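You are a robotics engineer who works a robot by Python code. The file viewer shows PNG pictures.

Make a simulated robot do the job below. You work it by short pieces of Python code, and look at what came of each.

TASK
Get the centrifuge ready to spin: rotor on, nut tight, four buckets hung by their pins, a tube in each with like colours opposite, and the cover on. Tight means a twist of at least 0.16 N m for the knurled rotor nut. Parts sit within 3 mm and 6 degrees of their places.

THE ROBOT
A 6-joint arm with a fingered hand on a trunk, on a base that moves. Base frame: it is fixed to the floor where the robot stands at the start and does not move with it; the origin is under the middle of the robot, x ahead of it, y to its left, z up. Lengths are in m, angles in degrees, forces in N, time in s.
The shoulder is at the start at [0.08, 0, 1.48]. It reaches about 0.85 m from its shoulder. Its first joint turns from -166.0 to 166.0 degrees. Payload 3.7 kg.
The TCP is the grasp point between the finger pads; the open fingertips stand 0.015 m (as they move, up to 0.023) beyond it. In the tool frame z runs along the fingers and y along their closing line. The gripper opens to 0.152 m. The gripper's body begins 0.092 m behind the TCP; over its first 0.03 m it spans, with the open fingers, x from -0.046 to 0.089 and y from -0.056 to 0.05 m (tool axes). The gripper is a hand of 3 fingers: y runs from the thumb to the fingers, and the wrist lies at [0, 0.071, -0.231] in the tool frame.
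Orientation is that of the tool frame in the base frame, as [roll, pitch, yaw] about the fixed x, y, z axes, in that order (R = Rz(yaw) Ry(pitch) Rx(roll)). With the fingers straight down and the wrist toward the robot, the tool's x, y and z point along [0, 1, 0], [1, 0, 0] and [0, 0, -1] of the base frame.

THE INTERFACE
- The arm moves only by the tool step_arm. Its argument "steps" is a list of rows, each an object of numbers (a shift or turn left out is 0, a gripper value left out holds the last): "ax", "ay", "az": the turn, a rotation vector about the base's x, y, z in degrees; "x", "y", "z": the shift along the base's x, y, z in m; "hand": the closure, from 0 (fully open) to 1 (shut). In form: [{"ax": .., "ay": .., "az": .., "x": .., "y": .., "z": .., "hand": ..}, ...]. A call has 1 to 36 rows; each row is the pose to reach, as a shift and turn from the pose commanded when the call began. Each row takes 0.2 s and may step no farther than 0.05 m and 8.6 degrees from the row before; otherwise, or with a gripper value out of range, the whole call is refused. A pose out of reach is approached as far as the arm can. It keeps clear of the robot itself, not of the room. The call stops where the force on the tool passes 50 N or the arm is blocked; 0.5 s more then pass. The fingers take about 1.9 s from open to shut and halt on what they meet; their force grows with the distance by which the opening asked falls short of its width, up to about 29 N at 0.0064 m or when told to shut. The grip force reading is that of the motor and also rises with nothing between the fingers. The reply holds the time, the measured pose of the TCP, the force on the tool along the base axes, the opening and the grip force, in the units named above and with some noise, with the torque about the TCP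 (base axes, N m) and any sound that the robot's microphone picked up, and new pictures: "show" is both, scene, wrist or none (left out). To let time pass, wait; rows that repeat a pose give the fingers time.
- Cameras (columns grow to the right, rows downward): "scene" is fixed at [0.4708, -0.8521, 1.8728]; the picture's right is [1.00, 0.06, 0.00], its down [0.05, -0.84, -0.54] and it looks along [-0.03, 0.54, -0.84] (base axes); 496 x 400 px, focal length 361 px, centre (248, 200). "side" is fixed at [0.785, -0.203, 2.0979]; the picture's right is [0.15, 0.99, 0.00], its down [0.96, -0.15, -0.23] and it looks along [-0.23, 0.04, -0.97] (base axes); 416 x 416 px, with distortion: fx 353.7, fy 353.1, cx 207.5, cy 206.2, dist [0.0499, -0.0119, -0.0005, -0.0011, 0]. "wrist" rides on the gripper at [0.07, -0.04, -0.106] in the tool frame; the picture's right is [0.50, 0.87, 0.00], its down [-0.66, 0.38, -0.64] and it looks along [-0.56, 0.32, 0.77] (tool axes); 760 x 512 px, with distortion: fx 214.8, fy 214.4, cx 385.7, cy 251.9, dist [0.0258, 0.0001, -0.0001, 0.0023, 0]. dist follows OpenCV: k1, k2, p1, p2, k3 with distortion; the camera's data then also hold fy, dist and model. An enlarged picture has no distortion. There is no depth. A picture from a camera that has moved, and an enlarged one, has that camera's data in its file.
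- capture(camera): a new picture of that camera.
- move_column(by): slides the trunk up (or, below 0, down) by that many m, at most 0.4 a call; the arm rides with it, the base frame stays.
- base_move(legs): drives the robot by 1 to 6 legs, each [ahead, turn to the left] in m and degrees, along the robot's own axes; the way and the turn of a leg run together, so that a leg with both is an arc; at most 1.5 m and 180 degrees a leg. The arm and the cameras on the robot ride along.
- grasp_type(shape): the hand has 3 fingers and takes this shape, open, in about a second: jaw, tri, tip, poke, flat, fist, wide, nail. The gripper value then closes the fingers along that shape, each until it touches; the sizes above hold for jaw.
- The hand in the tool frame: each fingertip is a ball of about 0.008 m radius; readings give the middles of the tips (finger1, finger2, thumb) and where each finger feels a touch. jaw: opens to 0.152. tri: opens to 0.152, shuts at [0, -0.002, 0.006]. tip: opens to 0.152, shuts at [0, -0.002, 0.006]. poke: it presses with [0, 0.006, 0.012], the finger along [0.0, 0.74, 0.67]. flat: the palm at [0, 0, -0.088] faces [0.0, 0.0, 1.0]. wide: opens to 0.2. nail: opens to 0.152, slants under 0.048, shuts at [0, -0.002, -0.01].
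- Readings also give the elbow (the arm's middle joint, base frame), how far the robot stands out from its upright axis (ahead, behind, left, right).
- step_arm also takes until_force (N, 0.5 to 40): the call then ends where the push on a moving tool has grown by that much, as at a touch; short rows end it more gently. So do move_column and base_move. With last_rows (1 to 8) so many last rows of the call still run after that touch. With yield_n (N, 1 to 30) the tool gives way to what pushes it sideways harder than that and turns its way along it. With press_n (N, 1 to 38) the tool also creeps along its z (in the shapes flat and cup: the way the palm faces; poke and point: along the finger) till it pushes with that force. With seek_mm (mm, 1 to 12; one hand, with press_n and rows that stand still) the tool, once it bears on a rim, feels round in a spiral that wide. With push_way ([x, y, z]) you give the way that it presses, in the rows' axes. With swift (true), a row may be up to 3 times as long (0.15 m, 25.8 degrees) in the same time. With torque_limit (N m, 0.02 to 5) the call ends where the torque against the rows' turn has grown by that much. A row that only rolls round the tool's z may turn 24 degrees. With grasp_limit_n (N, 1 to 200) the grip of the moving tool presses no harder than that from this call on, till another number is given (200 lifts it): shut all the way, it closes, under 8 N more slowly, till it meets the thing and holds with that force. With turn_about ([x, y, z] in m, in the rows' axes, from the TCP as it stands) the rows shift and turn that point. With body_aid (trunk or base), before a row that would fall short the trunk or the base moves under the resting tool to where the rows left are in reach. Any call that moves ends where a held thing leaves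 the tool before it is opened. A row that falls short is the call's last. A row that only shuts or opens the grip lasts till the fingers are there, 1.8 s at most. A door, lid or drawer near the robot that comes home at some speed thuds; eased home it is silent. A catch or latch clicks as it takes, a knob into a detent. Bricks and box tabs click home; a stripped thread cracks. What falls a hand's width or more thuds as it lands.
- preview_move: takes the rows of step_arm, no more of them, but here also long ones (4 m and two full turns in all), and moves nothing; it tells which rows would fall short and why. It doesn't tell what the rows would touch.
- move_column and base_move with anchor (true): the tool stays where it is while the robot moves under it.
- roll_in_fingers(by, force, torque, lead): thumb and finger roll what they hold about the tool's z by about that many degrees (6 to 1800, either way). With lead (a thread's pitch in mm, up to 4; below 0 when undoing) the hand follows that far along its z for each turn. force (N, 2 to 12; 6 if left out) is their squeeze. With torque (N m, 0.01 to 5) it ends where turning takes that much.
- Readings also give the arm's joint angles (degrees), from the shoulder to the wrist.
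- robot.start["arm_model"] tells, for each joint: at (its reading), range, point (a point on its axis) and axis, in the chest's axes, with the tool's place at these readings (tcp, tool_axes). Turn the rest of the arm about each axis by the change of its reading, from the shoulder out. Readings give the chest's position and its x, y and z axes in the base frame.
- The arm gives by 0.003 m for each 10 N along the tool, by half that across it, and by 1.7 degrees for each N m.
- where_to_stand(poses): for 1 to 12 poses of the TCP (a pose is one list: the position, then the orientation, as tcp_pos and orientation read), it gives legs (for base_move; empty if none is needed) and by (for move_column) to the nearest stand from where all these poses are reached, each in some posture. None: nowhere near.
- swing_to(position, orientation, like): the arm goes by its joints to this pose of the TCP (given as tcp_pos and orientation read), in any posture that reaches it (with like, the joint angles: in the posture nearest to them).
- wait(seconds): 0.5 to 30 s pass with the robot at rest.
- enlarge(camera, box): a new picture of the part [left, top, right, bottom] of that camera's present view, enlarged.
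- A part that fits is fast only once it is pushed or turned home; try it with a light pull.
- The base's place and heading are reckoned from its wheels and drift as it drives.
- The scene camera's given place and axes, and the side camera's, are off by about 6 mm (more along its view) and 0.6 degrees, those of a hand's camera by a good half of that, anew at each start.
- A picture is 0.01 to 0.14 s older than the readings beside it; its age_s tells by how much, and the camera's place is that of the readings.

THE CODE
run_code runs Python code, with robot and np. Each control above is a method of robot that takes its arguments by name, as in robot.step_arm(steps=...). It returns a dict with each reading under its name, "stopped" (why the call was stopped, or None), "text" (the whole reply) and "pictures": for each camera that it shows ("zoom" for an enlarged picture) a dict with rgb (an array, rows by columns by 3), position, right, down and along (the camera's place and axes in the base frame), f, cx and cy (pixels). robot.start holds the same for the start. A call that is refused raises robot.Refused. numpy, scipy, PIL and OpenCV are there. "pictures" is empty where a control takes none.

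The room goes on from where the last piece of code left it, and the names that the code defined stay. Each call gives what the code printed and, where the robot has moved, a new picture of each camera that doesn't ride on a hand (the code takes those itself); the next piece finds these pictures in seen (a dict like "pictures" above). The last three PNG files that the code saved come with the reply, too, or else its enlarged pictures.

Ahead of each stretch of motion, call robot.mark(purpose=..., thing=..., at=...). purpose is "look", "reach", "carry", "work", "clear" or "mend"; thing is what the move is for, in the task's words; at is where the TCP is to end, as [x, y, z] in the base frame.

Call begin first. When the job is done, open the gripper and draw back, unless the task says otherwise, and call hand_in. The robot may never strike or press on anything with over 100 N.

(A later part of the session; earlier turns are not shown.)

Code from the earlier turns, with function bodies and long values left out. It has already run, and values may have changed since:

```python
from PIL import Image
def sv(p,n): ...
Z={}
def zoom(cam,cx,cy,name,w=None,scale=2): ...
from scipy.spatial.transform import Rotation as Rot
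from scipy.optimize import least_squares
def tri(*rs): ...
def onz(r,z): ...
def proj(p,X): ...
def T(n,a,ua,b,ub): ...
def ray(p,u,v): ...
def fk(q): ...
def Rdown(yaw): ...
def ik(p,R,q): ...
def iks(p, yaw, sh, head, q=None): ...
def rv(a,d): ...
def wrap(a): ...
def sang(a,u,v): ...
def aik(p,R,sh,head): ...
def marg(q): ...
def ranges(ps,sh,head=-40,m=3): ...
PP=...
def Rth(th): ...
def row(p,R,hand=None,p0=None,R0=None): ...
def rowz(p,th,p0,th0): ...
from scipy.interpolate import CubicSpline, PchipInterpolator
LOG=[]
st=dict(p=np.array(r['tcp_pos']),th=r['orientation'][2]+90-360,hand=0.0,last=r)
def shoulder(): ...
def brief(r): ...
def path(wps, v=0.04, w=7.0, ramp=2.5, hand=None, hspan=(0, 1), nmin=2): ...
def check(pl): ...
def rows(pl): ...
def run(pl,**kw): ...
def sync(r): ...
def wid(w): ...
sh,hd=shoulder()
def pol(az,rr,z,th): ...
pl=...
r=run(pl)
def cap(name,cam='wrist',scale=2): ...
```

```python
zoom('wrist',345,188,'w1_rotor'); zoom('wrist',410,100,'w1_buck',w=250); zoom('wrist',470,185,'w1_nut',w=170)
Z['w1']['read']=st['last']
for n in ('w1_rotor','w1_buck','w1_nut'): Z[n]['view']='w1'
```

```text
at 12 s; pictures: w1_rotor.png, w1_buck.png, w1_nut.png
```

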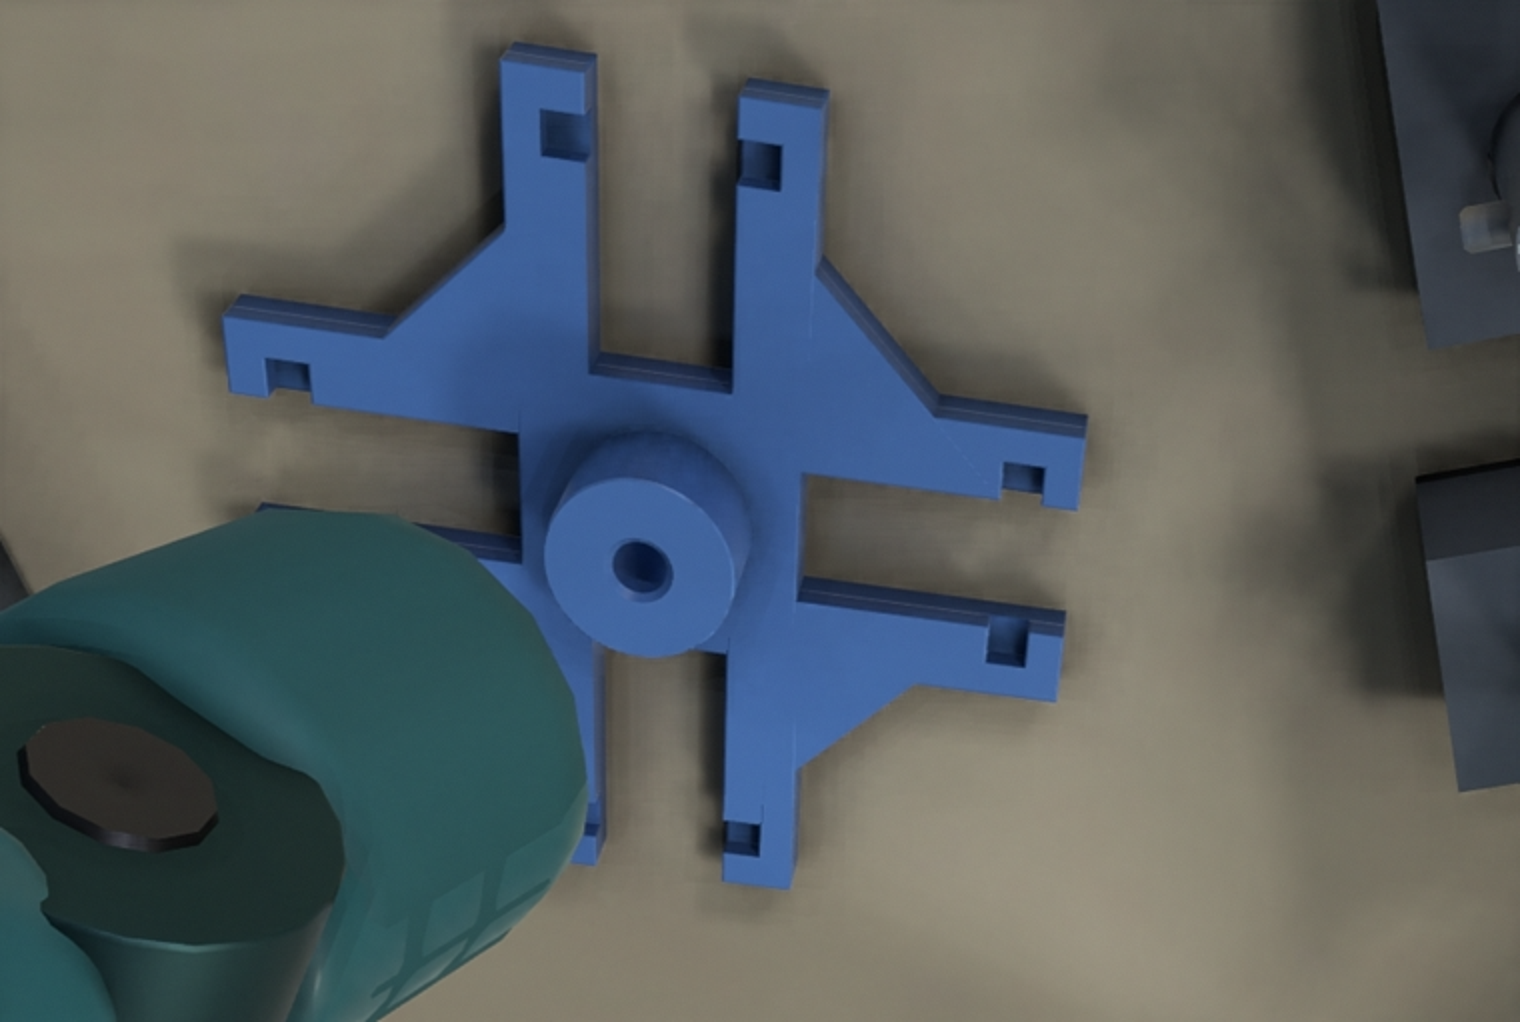

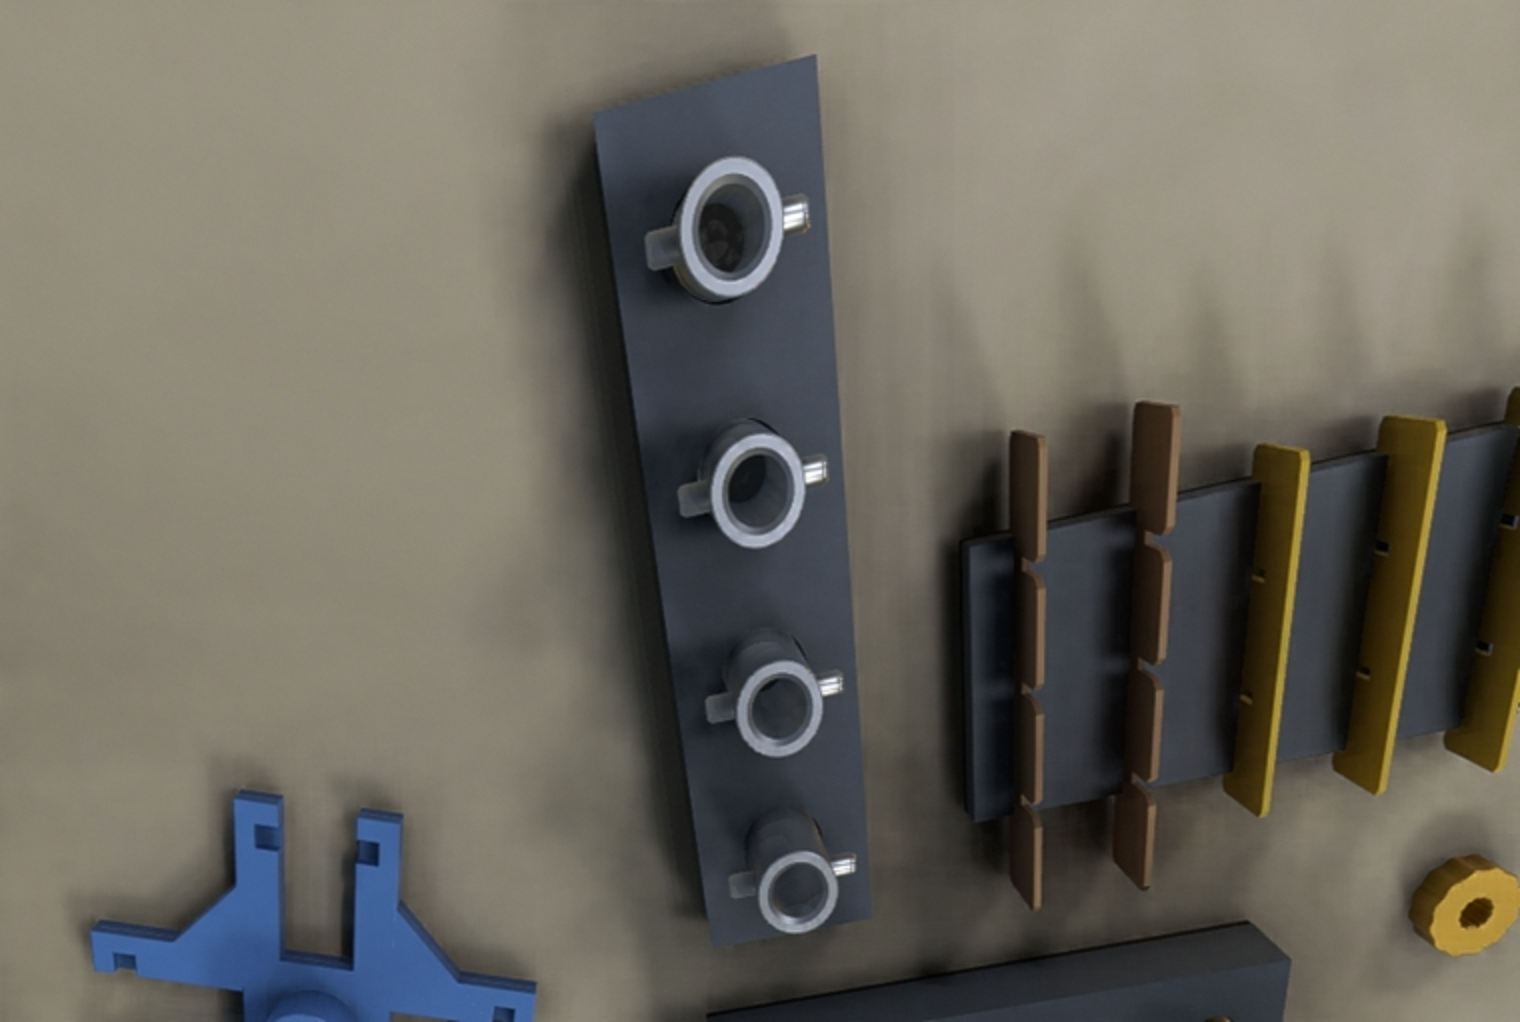

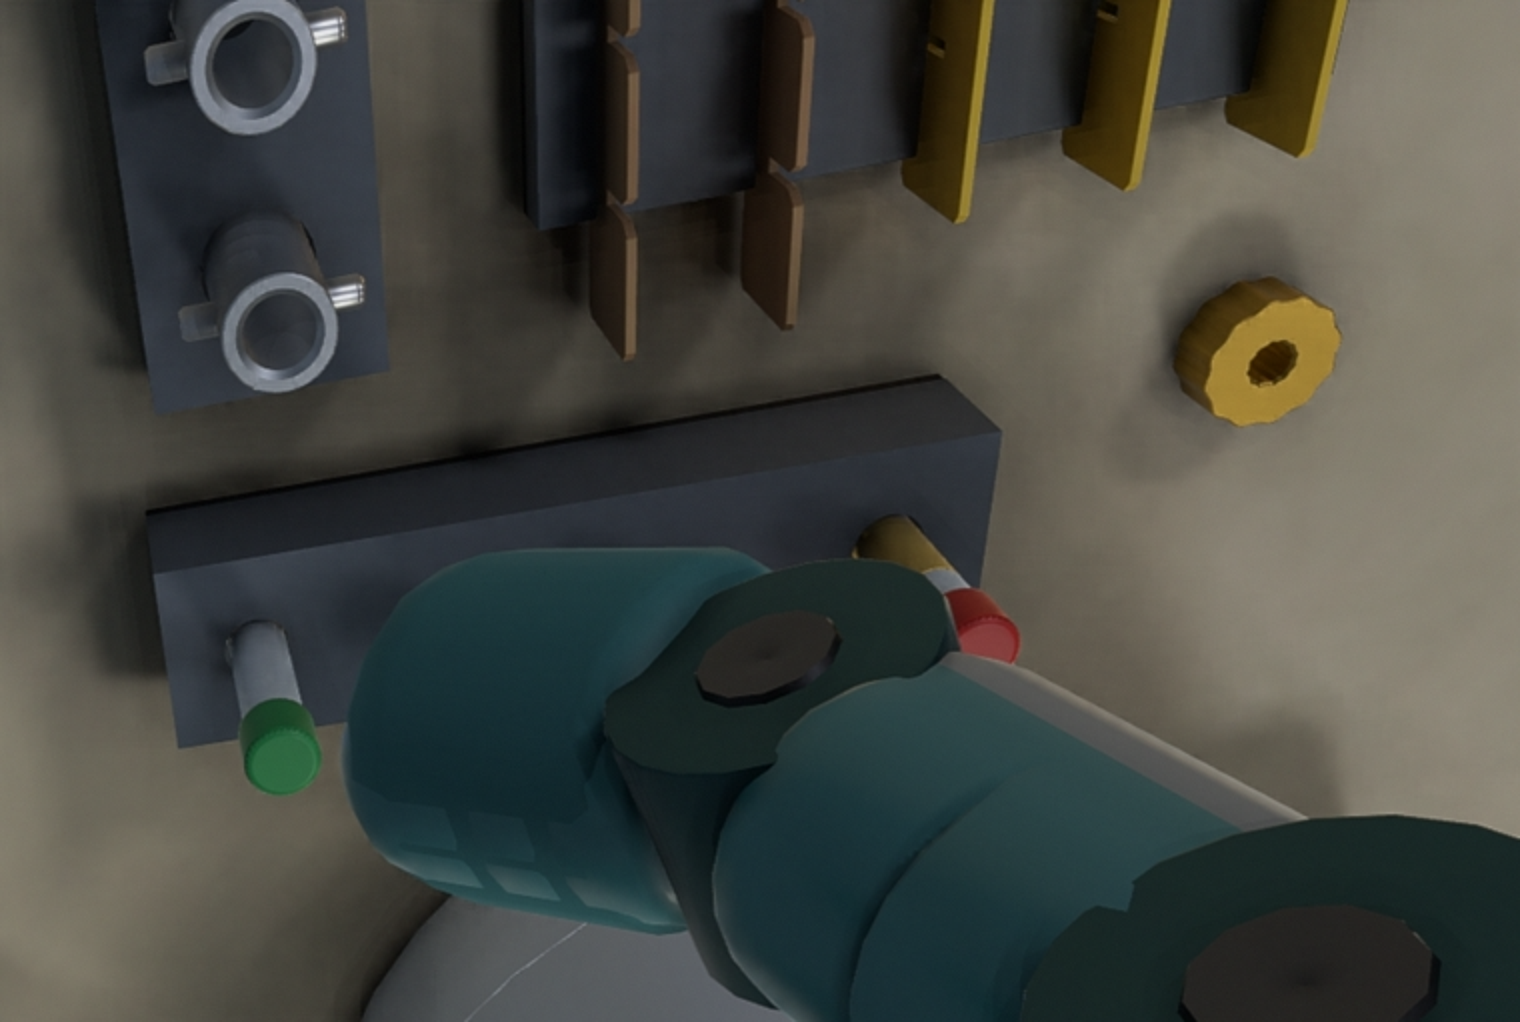

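```python
zoom('wrist',440,295,'w1_spin',w=170); Z['w1_spin']['view']='w1'; zoom('scene',412,245,'sc_hand1'); zoom('side',75,305,'si_hand1')
```

```text
at 12 s; pictures: w1_spin.png, sc_hand1.png, si_hand1.png
```

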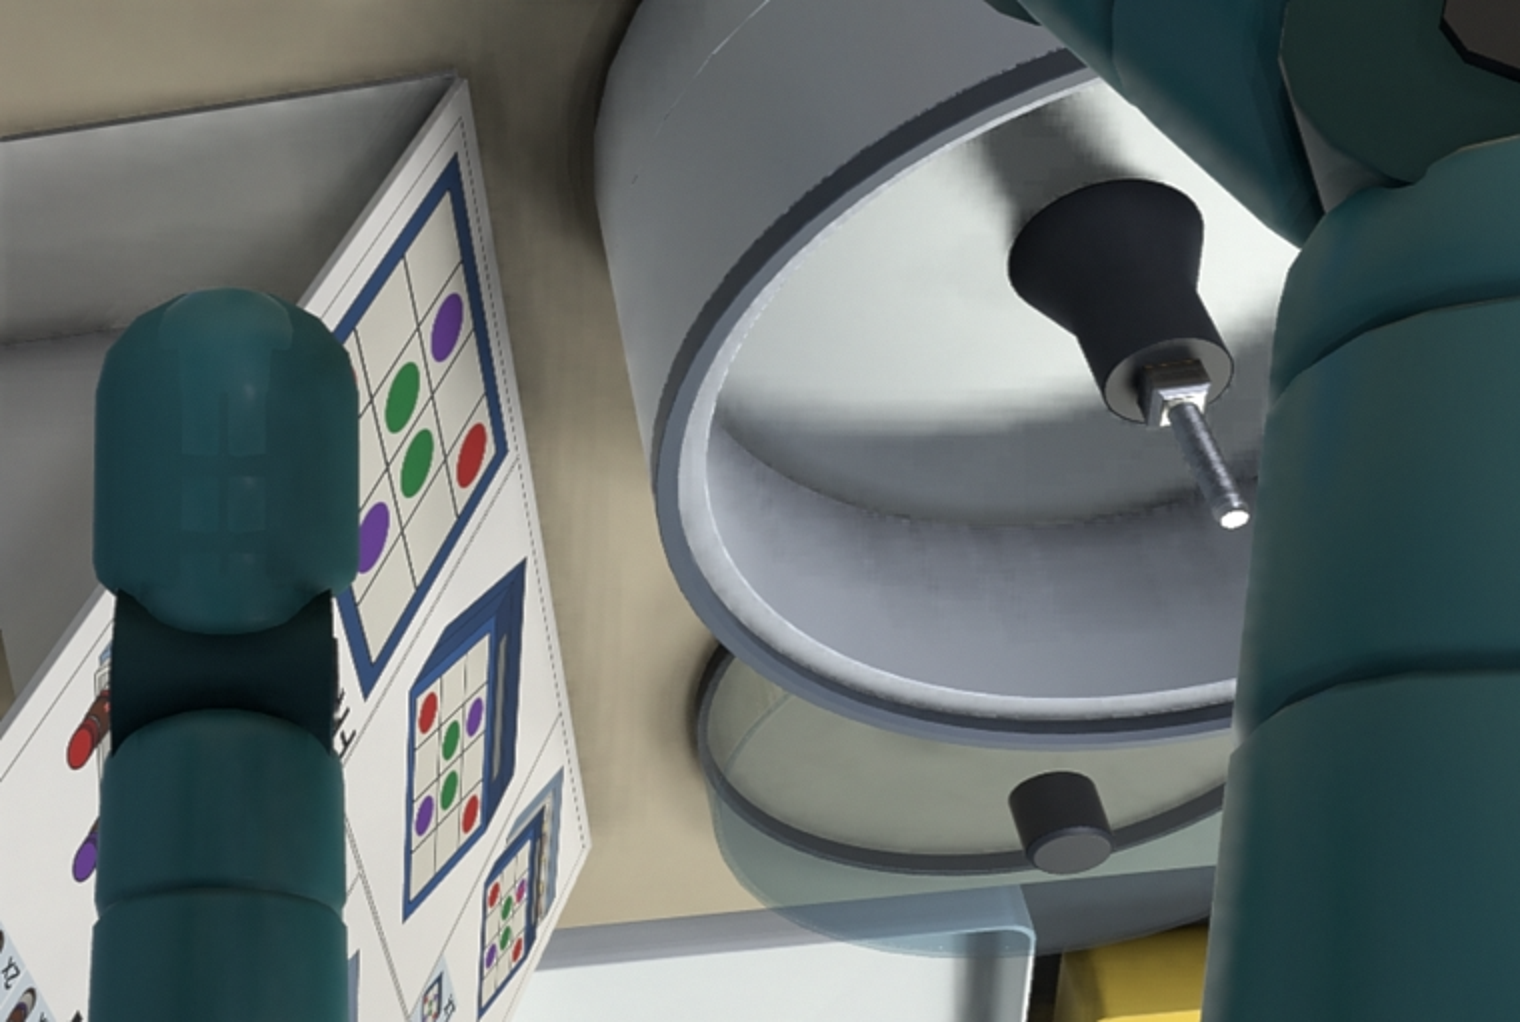

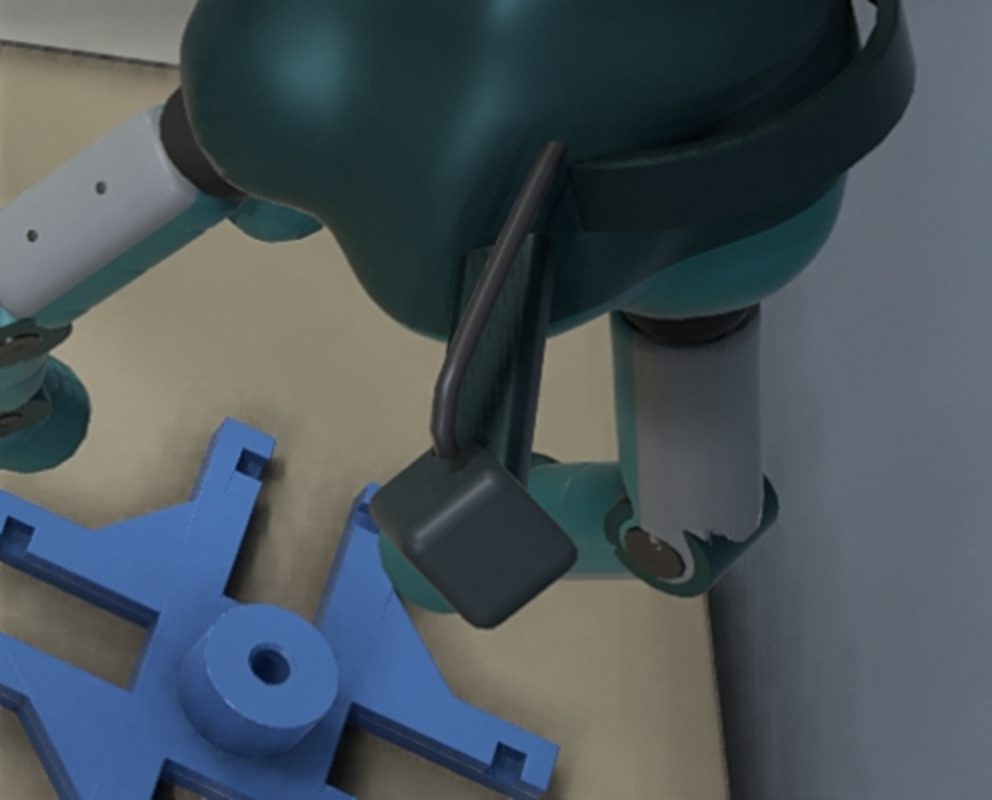

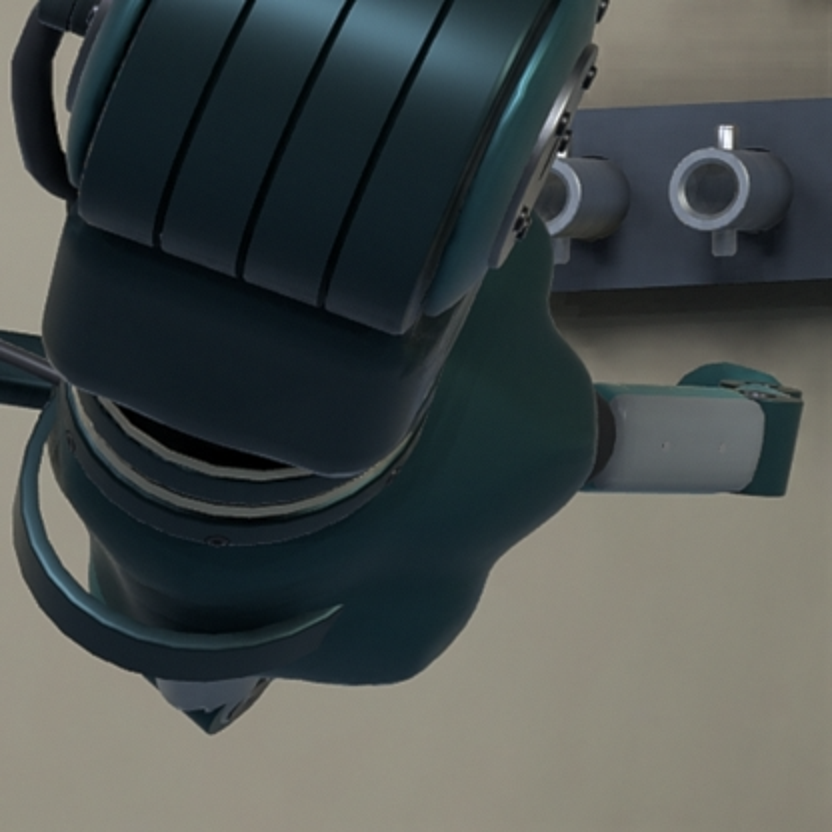

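```python
def col(by,**kw):
    z0=st['last']['chest position'][2]
    r=robot.move_column(by=by,**kw); LOG.append(r); st['last']=r; st['p']=st['p']+[0,0,by]; brief(r); print(r['chest position'],r['trunk travel left (down, up)']); return r
r=col(-0.2)
cap('w2'); Z['w2']['read']=r
def wz(view,name,X,w=127):
    uv=proj(Z[view],X)[0]/Z[view].get('scale',1)
    h=w*512/760
    u=np.clip(uv[0],w/2,760-w/2); v=np.clip(uv[1],h/2,512-h/2)
    z=zoom('wrist',u,v,name,w=w); z['view']=view; return z
wz('w2','w2_rotor',[0.878,-0.429,0.87],w=190); wz('w2','w2_buck',[0.71,-0.50,0.91],w=330)
```

```text
time_s:14.9 | tcp_pos:[0.7786, -0.4793, 0.9908] | orientation:[-179.9, -0.3, -135.1] | contact_force:[-0.2, -0.1, -0.3] | torque:[0.01, -0.02, 0.02] | gripper_width:0.0599 | grip_force:0.2 | joint angles:[-36.7, 45.2, 0.0, 88.4, -20.2, -97.7, -157.6] | stopped: None
[0.2102, -0.2545, 1.2811] [-0.64, 0.2]
at 15 s; pictures: scene, side, w2.png, w2_rotor.png, w2_buck.png
```

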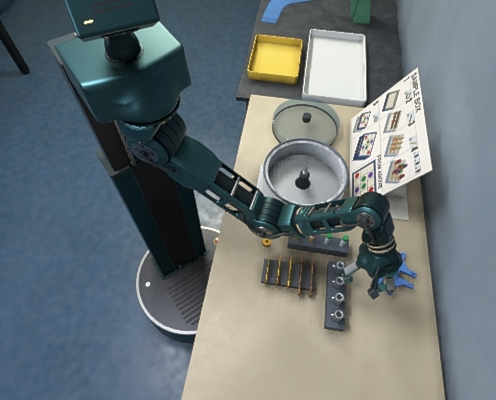

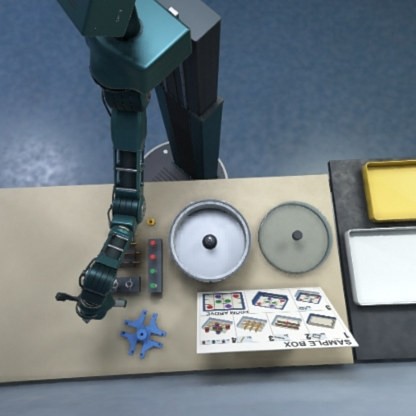

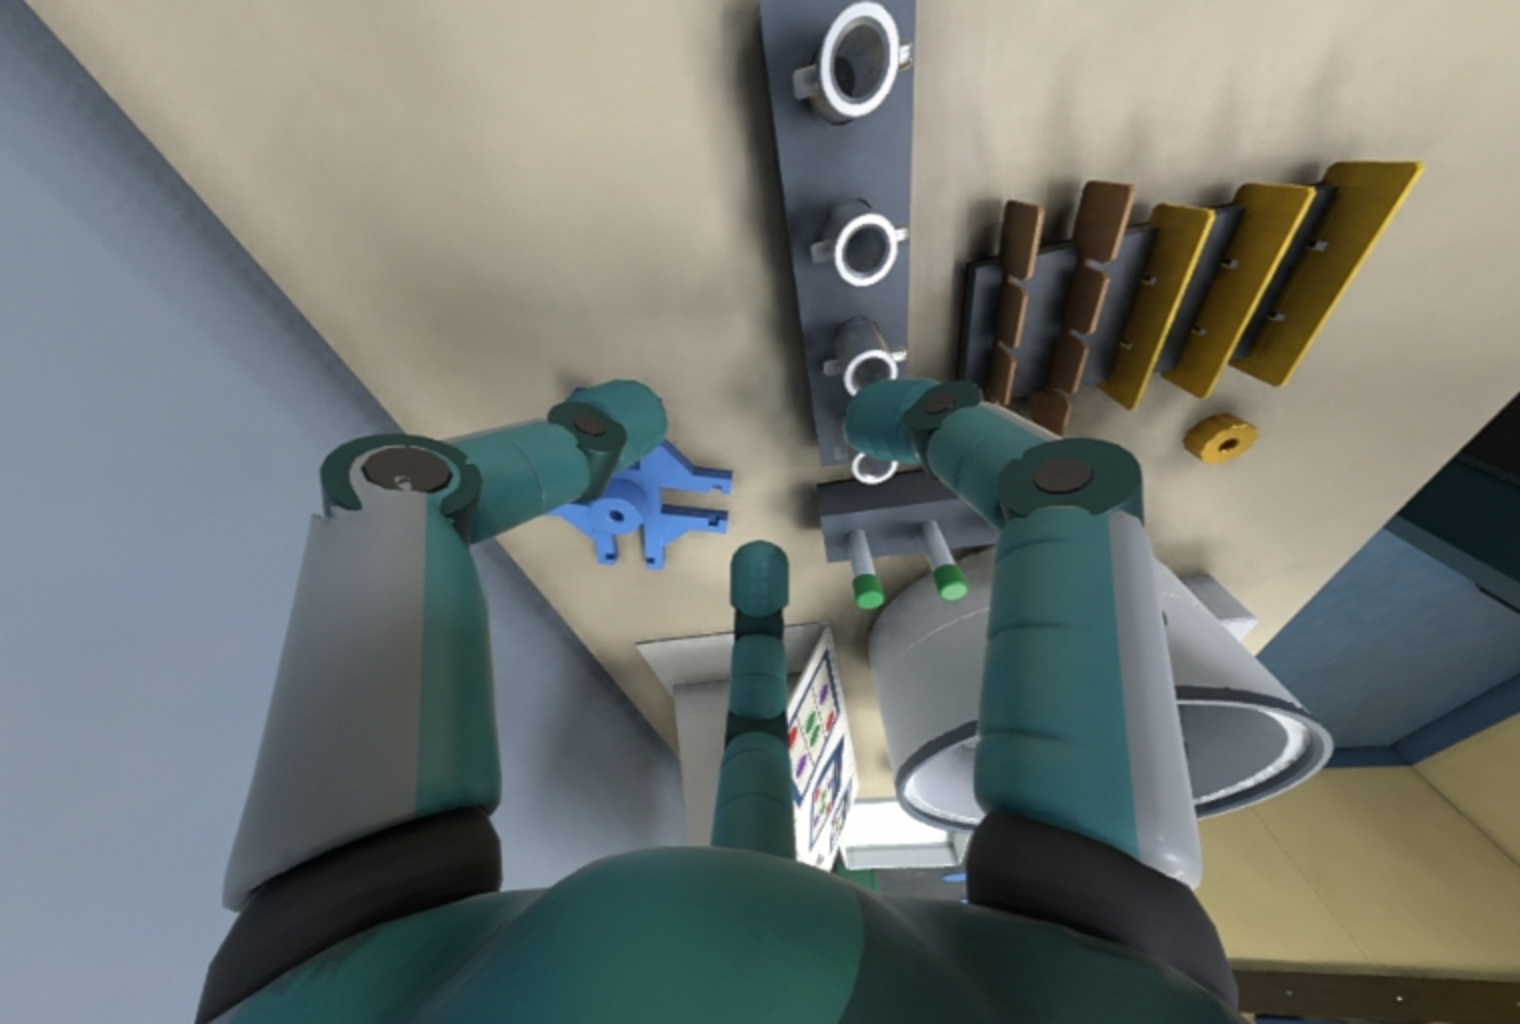

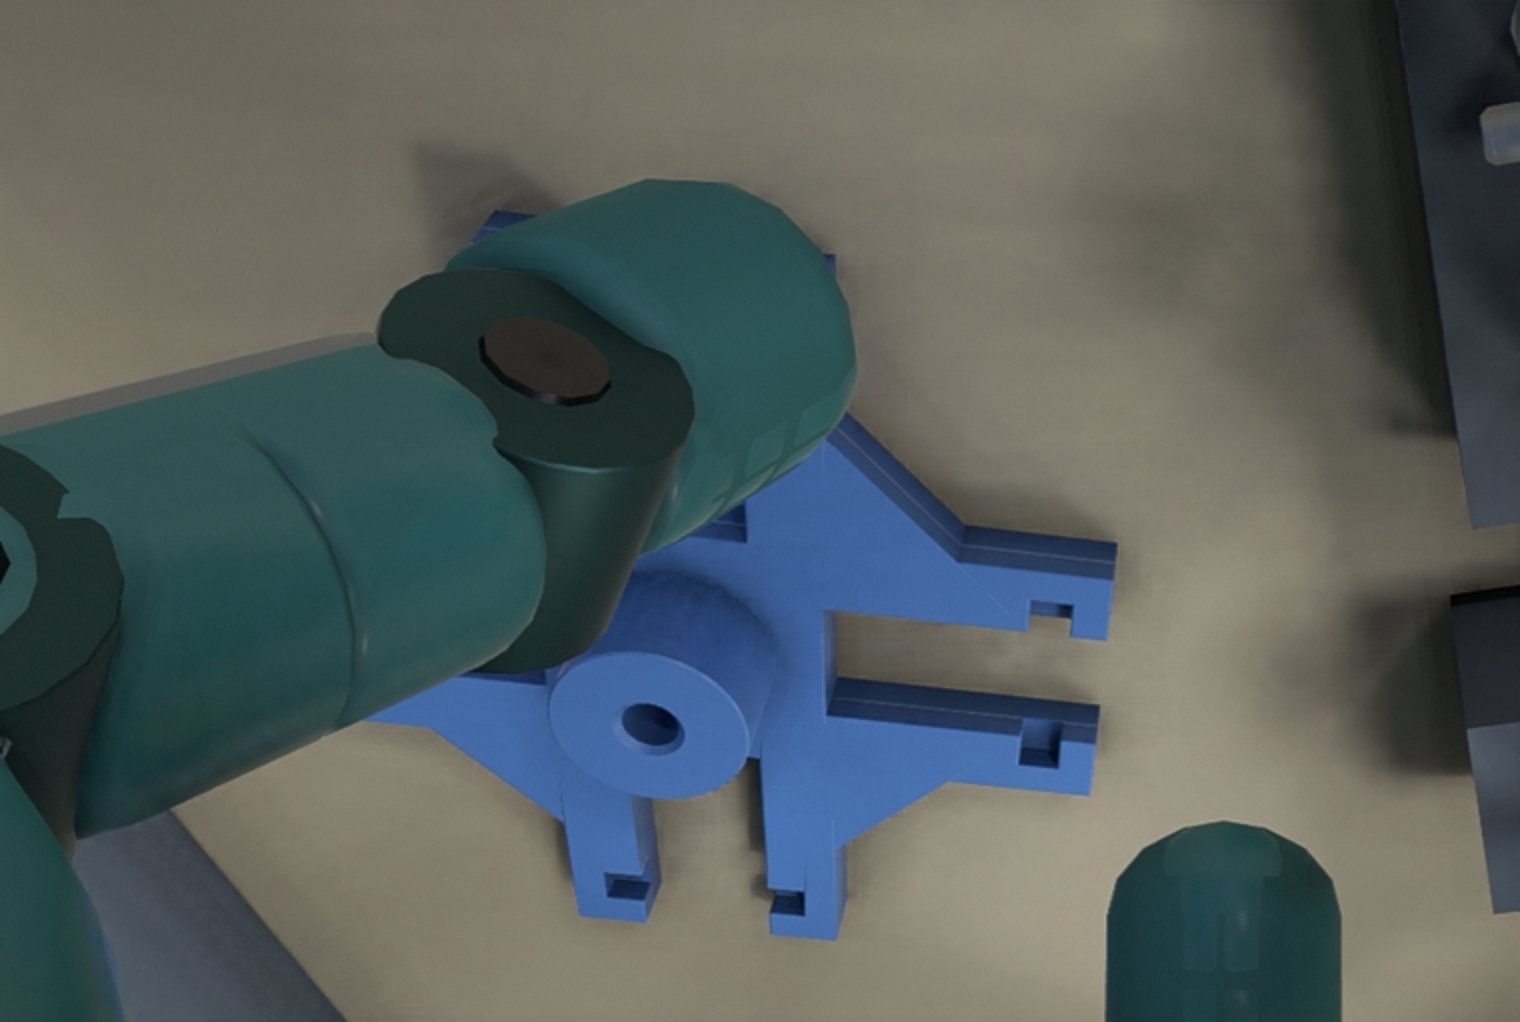

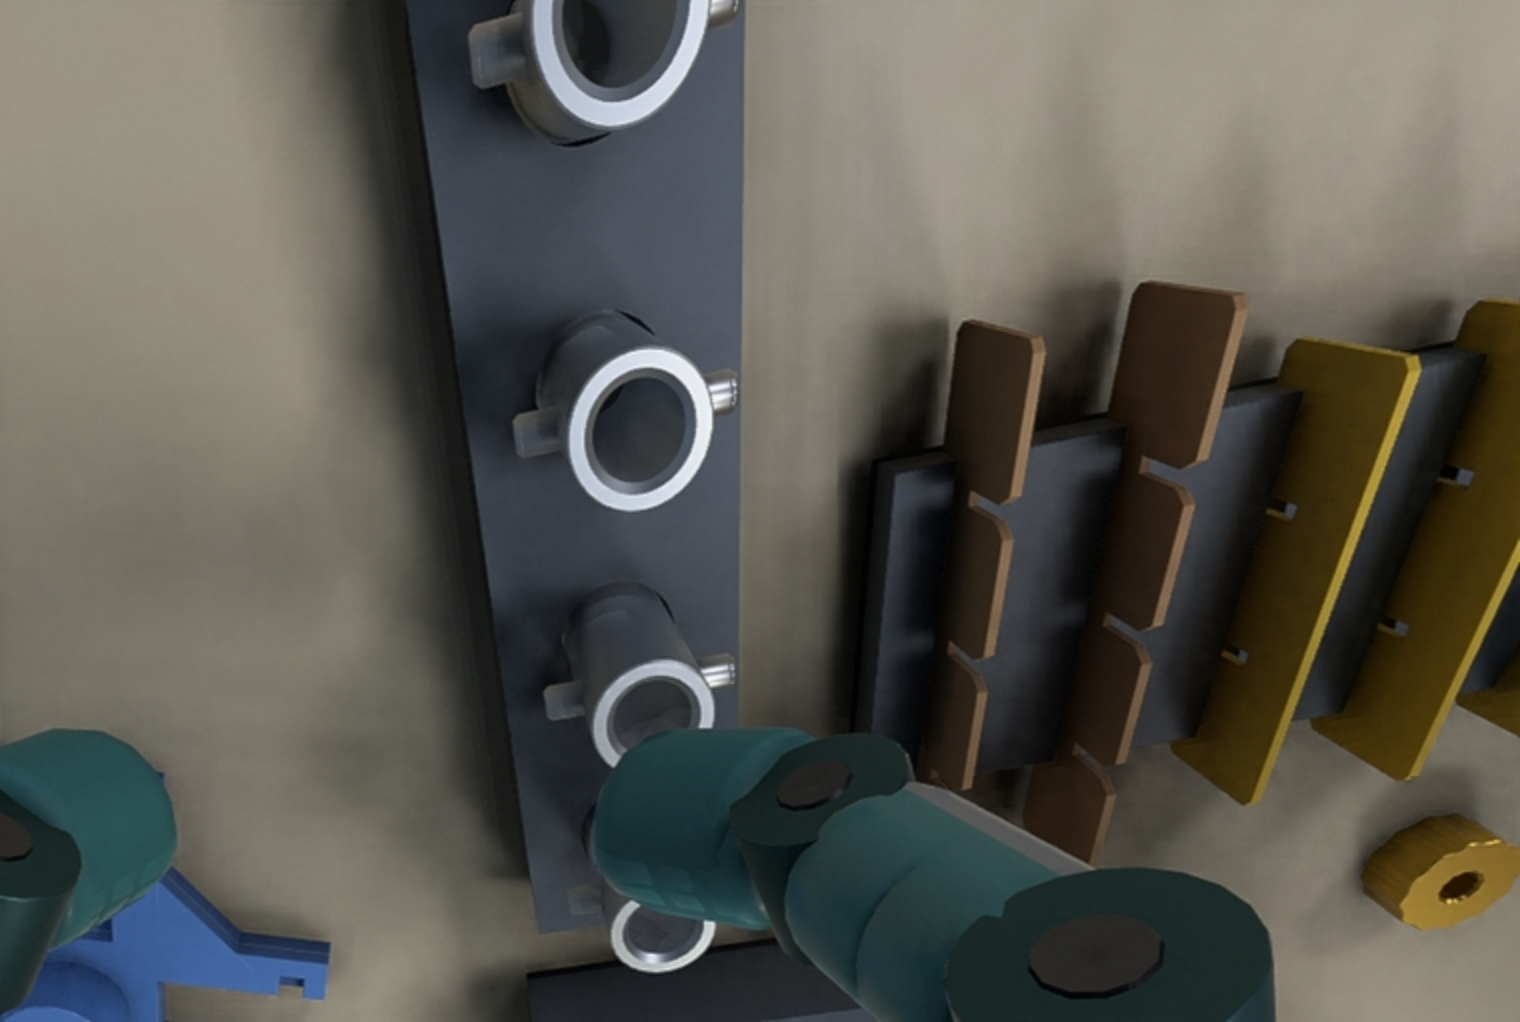

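```python
wz('w2','w2_tube',[0.71,-0.365,0.91],w=127); wz('w2','w2_b3',[0.70,-0.585,0.91],w=127)
```

```text
at 15 s; pictures: w2_tube.png, w2_b3.png
```

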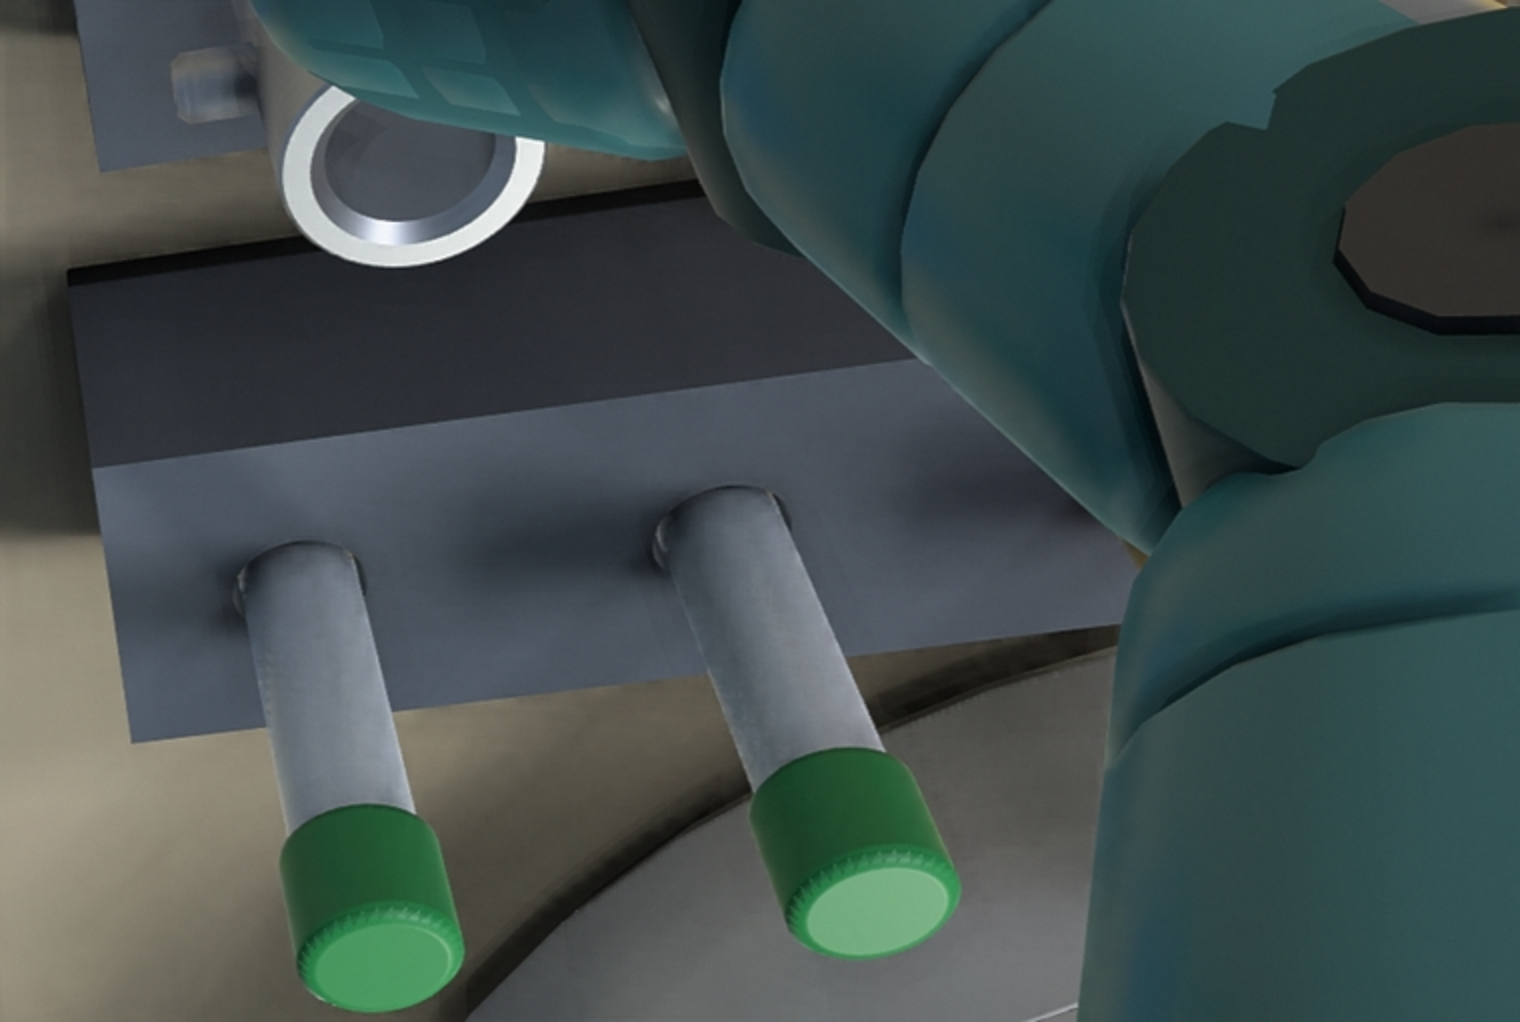

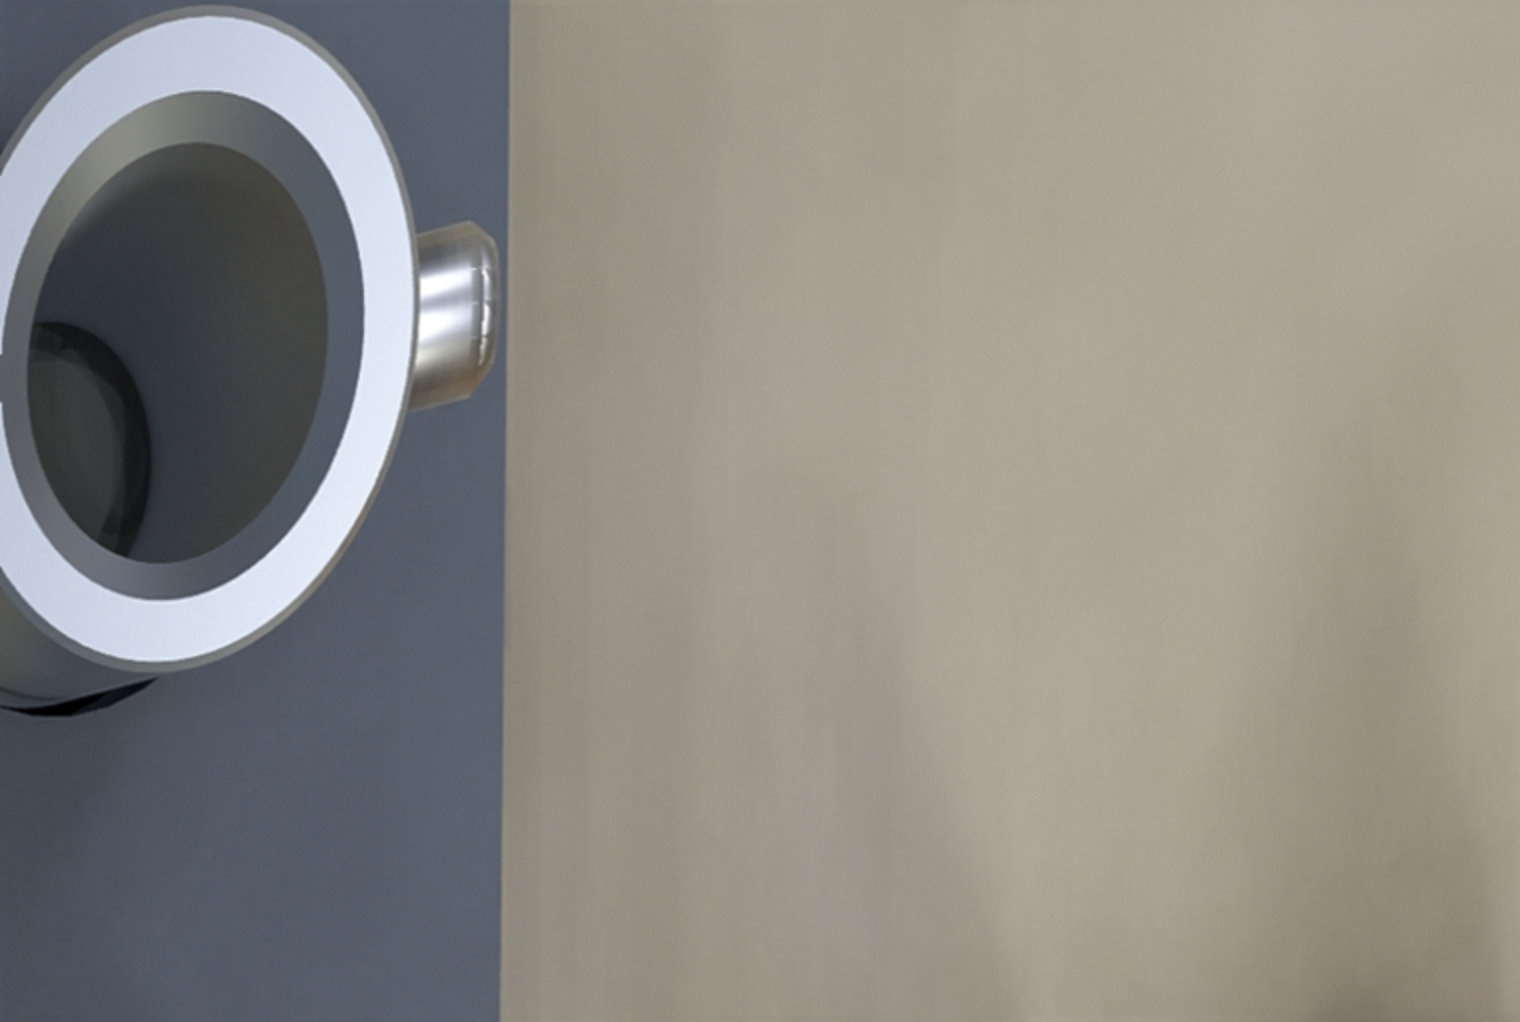

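```python
OBS={}
def ob(img,**kw):
    for k,uv in kw.items(): OBS.setdefault(k,{})[img]=uv
ob('w1_rotor',A3Lo=(501,57),A3Li=(585,69),A3Ri=(739,96),A3Ro=(823,108),A2Lo=(1085,437),A2Li=(1078,509),A2Ri=(1063,636),A2Ro=(1056,701),A0Ro=(223,316),A0Ri=(230,392),A1Li=(724,881),A1Lo=(790,888),hub=(642,569))
ob('w2_rotor',A2Lo=(1114,580),A2Li=(1107,640),A2Ri=(1095,743),A2Ro=(1089,795),A1Li=(772,935),A1Lo=(836,939),A1Ri=(644,921),A1Ro=(581,915),hub=(649,729))
ob('si_rotor',A2Lo=(412,131),A2Li=(456,143),A2Ri=(536,170),A2Ro=(581,182),A1Lo=(687,399),A1Li=(674,447),A1Ri=(646,535),A1Ro=(632,583),A0Lo=(416,708),A0Li=(372,694),A0Ri=(290,667),A0Ro=(245,653),A3Lo=(141,427),A3Li=(155,381),A3Ri=(186,292),A3Ro=(201,248),hub=(401,422))
ob('sc_rotor',A2Ro=(247,184),A2Li=(201,305),A2Lo=(178,342),A1Lo=(483,116),A1Li=(530,138),A1Ri=(627,181),A1Ro=(675,202),A0Lo=(813,443),A0Ri=(774,572),hub=(523,361))
ob('sc_spin',stud=(531,229)); ob('si_spin',stud=(425,380)); ob('w1_spin',stud=(1234,518),knob=(1071,851))
ob('sc_cov',knob=(511,320)); ob('si_cov',knob=(434,396))
ob('sc_buck',b0=(521,122),b1=(517,277),b2=(513,440),b3=(508,610),brA=(378,735),brB=(564,763),brC=(407,84),brD=(576,108))
ob('si_buck',b0=(625,383),b1=(457,391),b2=(289,399),b3=(122,406),brA=(82,324),brB=(76,501),brC=(749,292),brD=(749,471))
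ob('w1_buck',b0=(798,891),b1=(779,709),b2=(757,490),b3=(731,228),brA=(816,55),brB=(594,116),brC=(872,917),brD=(713,947))
ob('w2_buck',b2=(640,430),brD=(538,933),nut=(1460,886)); ob('w2_tube',brD=(101,172),t3=(383,964),t2=(875,909),trB=(93,468),trD=(133,743),trBb=(67,270))
ob('w2',b3=(859,62))
ob('w1_nut',nut=(1273,363),t3=(283,761),trA=(1001,432),trB=(154,573),trD=(179,746),trBb=(147,512))
ob('sc_tube',t0=(233,277),t1=(425,308),t2=(617,338),t3=(809,369),trA=(116,437),trB=(845,553),trC=(135,284),trD=(848,396),trBb=(810,609))
ob('si_tube',t0=(411,321),t1=(411,466),t2=(411,614),t3=(411,765),trA=(368,282),trC=(499,276),nut=(390,101))
ob('sc_nut',nut=(397,354))
def viewof(n):
    if n.startswith('sc'): return 'scene'
    if n.startswith('si'): return 'side'
    return n.split('_')[0]
CAL={'scene':np.zeros(6),'side':np.zeros(6),'mount':np.zeros(6)}
def camR(p): 
    M=np.array([p['right'],p['down'],p['along']]).T; U,_,Vt=np.linalg.svd(M); return U@Vt
def corr(n,cal=None):
    cal=cal or CAL; p=dict(Z[n]); v=viewof(n); R=camR(p); o=np.array(p['position'],float)
    if v in('scene','side'):
        c=cal[v]; o=o+c[:3]; R=Rot.from_rotvec(c[3:]).as_matrix()@R
    else:
        c=cal['mount']; o=o+R@c[:3]; R=R@Rot.from_rotvec(c[3:]).as_matrix()
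        c=cal.get(v,np.zeros(6)); o=o+c[:3]; R=Rot.from_rotvec(c[3:]).as_matrix()@R
    p.update(position=o,right=R[:,0],down=R[:,1],along=R[:,2]); return p
def proj(p,X):
    X=np.atleast_2d(X)-np.array(p['position'])
    x=X@np.array(p['right']);y=X@np.array(p['down']);z=X@np.array(p['along']); x=x/z;y=y/z
    if 'dist' in p:
        k1,k2,p1,p2,k3=p['dist']; r2=x*x+y*y; g=1+k1*r2+k2*r2**2+k3*r2**3
        x,y=x*g+2*p1*x*y+p2*(r2+2*x*x),y*g+p1*(r2+2*y*y)+2*p2*x*y
    return np.stack([x*p['f']+p['cx'],y*p.get('fy',p['f'])+p['cy']],1)*p.get('scale',1)
PTS={}; EXTRA=[]
LEVEL=[['b0','b1','b2','b3'],['t0','t1','t2','t3'],['brA','brB','brC','brD'],['trA','trB','trC','trD'],[k for k in OBS if k[0]=='A']]
def bundle(verbose=True,spos=0.0007,srot=0.1):
    names=[k for k in OBS if len({viewof(i) for i in OBS[k]})>=2]
    views=sorted({viewof(i) for k in names for i in OBS[k]}-{'scene','side'}); keys=['scene','side','mount']+views
    X0=[PTS[k] if k in PTS else tri(*[ray(corr(i),*uv) for i,uv in OBS[k].items()])[0] for k in names]
    x0=np.r_[np.concatenate([CAL.get(k,np.zeros(6)) for k in keys]),np.ravel(X0)]
    imgs=sorted({i for k in names for i in OBS[k]}); by={i:[k for k in names if i in OBS[k]] for i in imgs}
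    def unpack(x): return {k:x[6*j:6*j+6] for j,k in enumerate(keys)},dict(zip(names,x[6*len(keys):].reshape(-1,3)))
    def f(x,det=False):
        cal,X=unpack(x); res=[]; D={}
        for i in imgs:
            e=proj(corr(i,cal),np.array([X[k] for k in by[i]]))-np.array([OBS[k][i] for k in by[i]])
            res.append(e.ravel()/1.5); D[i]=dict(zip(by[i],e))
        if det: return D
        for k in keys:
            sp,sr={'scene':(.012,1.0),'side':(.012,1.0),'mount':(.003,.35)}.get(k,(spos,srot))
            res.append(np.r_[cal[k][:3]/sp,np.degrees(cal[k][3:])/sr])
        for g in LEVEL:
            z=np.array([X[k][2] for k in g if k in X]); res.append((z-z.mean())/0.0002)
        for fn in EXTRA: res.append(np.atleast_1d(fn(cal,X)))
        return np.concatenate(res)
    s=least_squares(f,x0,x_scale=0.001,loss='soft_l1',f_scale=2.0)
    cal,X=unpack(s.x); CAL.update(cal); PTS.update(X)
    C=np.linalg.inv(s.jac.T@s.jac); sd=np.sqrt(np.diag(C)); SD=dict(zip(names,sd[6*len(keys):].reshape(-1,3)))
    if verbose:
        for j,k in enumerate(keys): print(k,(cal[k][:3]*1000).round(1),np.degrees(cal[k][3:]).round(2),'sd',(sd[6*j:6*j+3]*1000).round(1))
        for i,d in f(s.x,True).items(): print(i,'rms',np.sqrt(np.mean(np.square(list(d.values())))).round(1),{k:e.round(0) for k,e in d.items() if np.abs(e).max()>3})
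        for k in names:
            if k[0]!='A' or k=='A2Lo': print(k,X[k].round(4),(SD[k]*1000).round(1))
bundle()
```

```text
scene [30.3 18.   0.4] [-0.37 -0.66  1.2 ] sd [4.2 4.2 4.4]
side [ 8.2 15.3  9. ] [ 0.31 -0.06  1.32] sd [4.9 5.3 5.2]
mount [ 1.2 -2.1 -0.9] [ 0.12 -0.15  0.21] sd [3.  3.1 2.9]
w1 [ 0.2  0.2 -0.1] [-0.    0.04 -0.06] sd [0.6 0.6 0.7]
w2 [-0.3 -0.3  0.1] [-0.   -0.04  0.04] sd [0.6 0.6 0.7]
sc_buck rms 0.9 {}
sc_cov rms 0.3 {}
sc_nut rms 1.1 {}
sc_rotor rms 1.7 {'A2Lo': array([3., 5.])}
sc_spin rms 0.9 {}
sc_tube rms 0.9 {}
si_buck rms 0.6 {}
si_cov rms 0.3 {}
si_rotor rms 0.8 {}
si_spin rms 0.6 {}
si_tube rms 0.6 {}
w1_buck rms 0.5 {}
w1_nut rms 0.6 {}
w1_rotor rms 0.6 {}
w1_spin rms 0.5 {}
w2 rms 0.4 {}
w2_buck rms 0.8 {}
w2_rotor rms 0.5 {}
w2_tube rms 0.6 {}
A2Lo [ 0.8252 -0.4024  0.869 ] [3.3 3.3 3.8]
hub [ 0.9003 -0.4084  0.8902] [3.3 3.4 3.7]
stud [ 0.6346 -0.1538  1.0072] [3.9 3.8 3.5]
knob [0.6499 0.1438 0.9247] [5.2 4.8 4.1]
b0 [ 0.7387 -0.4311  0.9255] [3.2 3.2 3.6]
b1 [ 0.7351 -0.4766  0.9256] [3.1 3.2 3.6]
b2 [ 0.7314 -0.5224  0.9255] [3.1 3.2 3.6]
b3 [ 0.7277 -0.5676  0.9255] [3.1 3.2 3.6]
brA [ 0.701  -0.5914  0.8833] [3.2 3.3 3.7]
brB [ 0.7501 -0.595   0.8833] [3.2 3.2 3.7]
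brC [ 0.7161 -0.4032  0.8833] [3.3 3.3 3.7]
brD [ 0.7655 -0.4069  0.8834] [3.2 3.3 3.7]
nut [ 0.531  -0.3497  0.8722] [3.6 3.6 3.8]
t3 [ 0.7543 -0.3531  0.945 ] [3.3 3.3 3.5]
t2 [ 0.7089 -0.3488  0.9449] [3.3 3.3 3.5]
trB [ 0.7732 -0.3767  0.8937] [3.3 3.3 3.7]
trD [ 0.777  -0.3334  0.8938] [3.4 3.4 3.7]
trBb [ 0.7732 -0.3755  0.8572] [3.3 3.4 3.9]
trA [ 0.5954 -0.3602  0.8937] [3.4 3.5 3.7]
t0 [ 0.6177 -0.3405  0.9449] [3.4 3.4 3.5]
t1 [ 0.6633 -0.3448  0.9449] [3.4 3.4 3.5]
trC [ 0.5992 -0.3172  0.8937] [3.5 3.5 3.7]
at 15 s; pictures: none, as the robot has not moved
```

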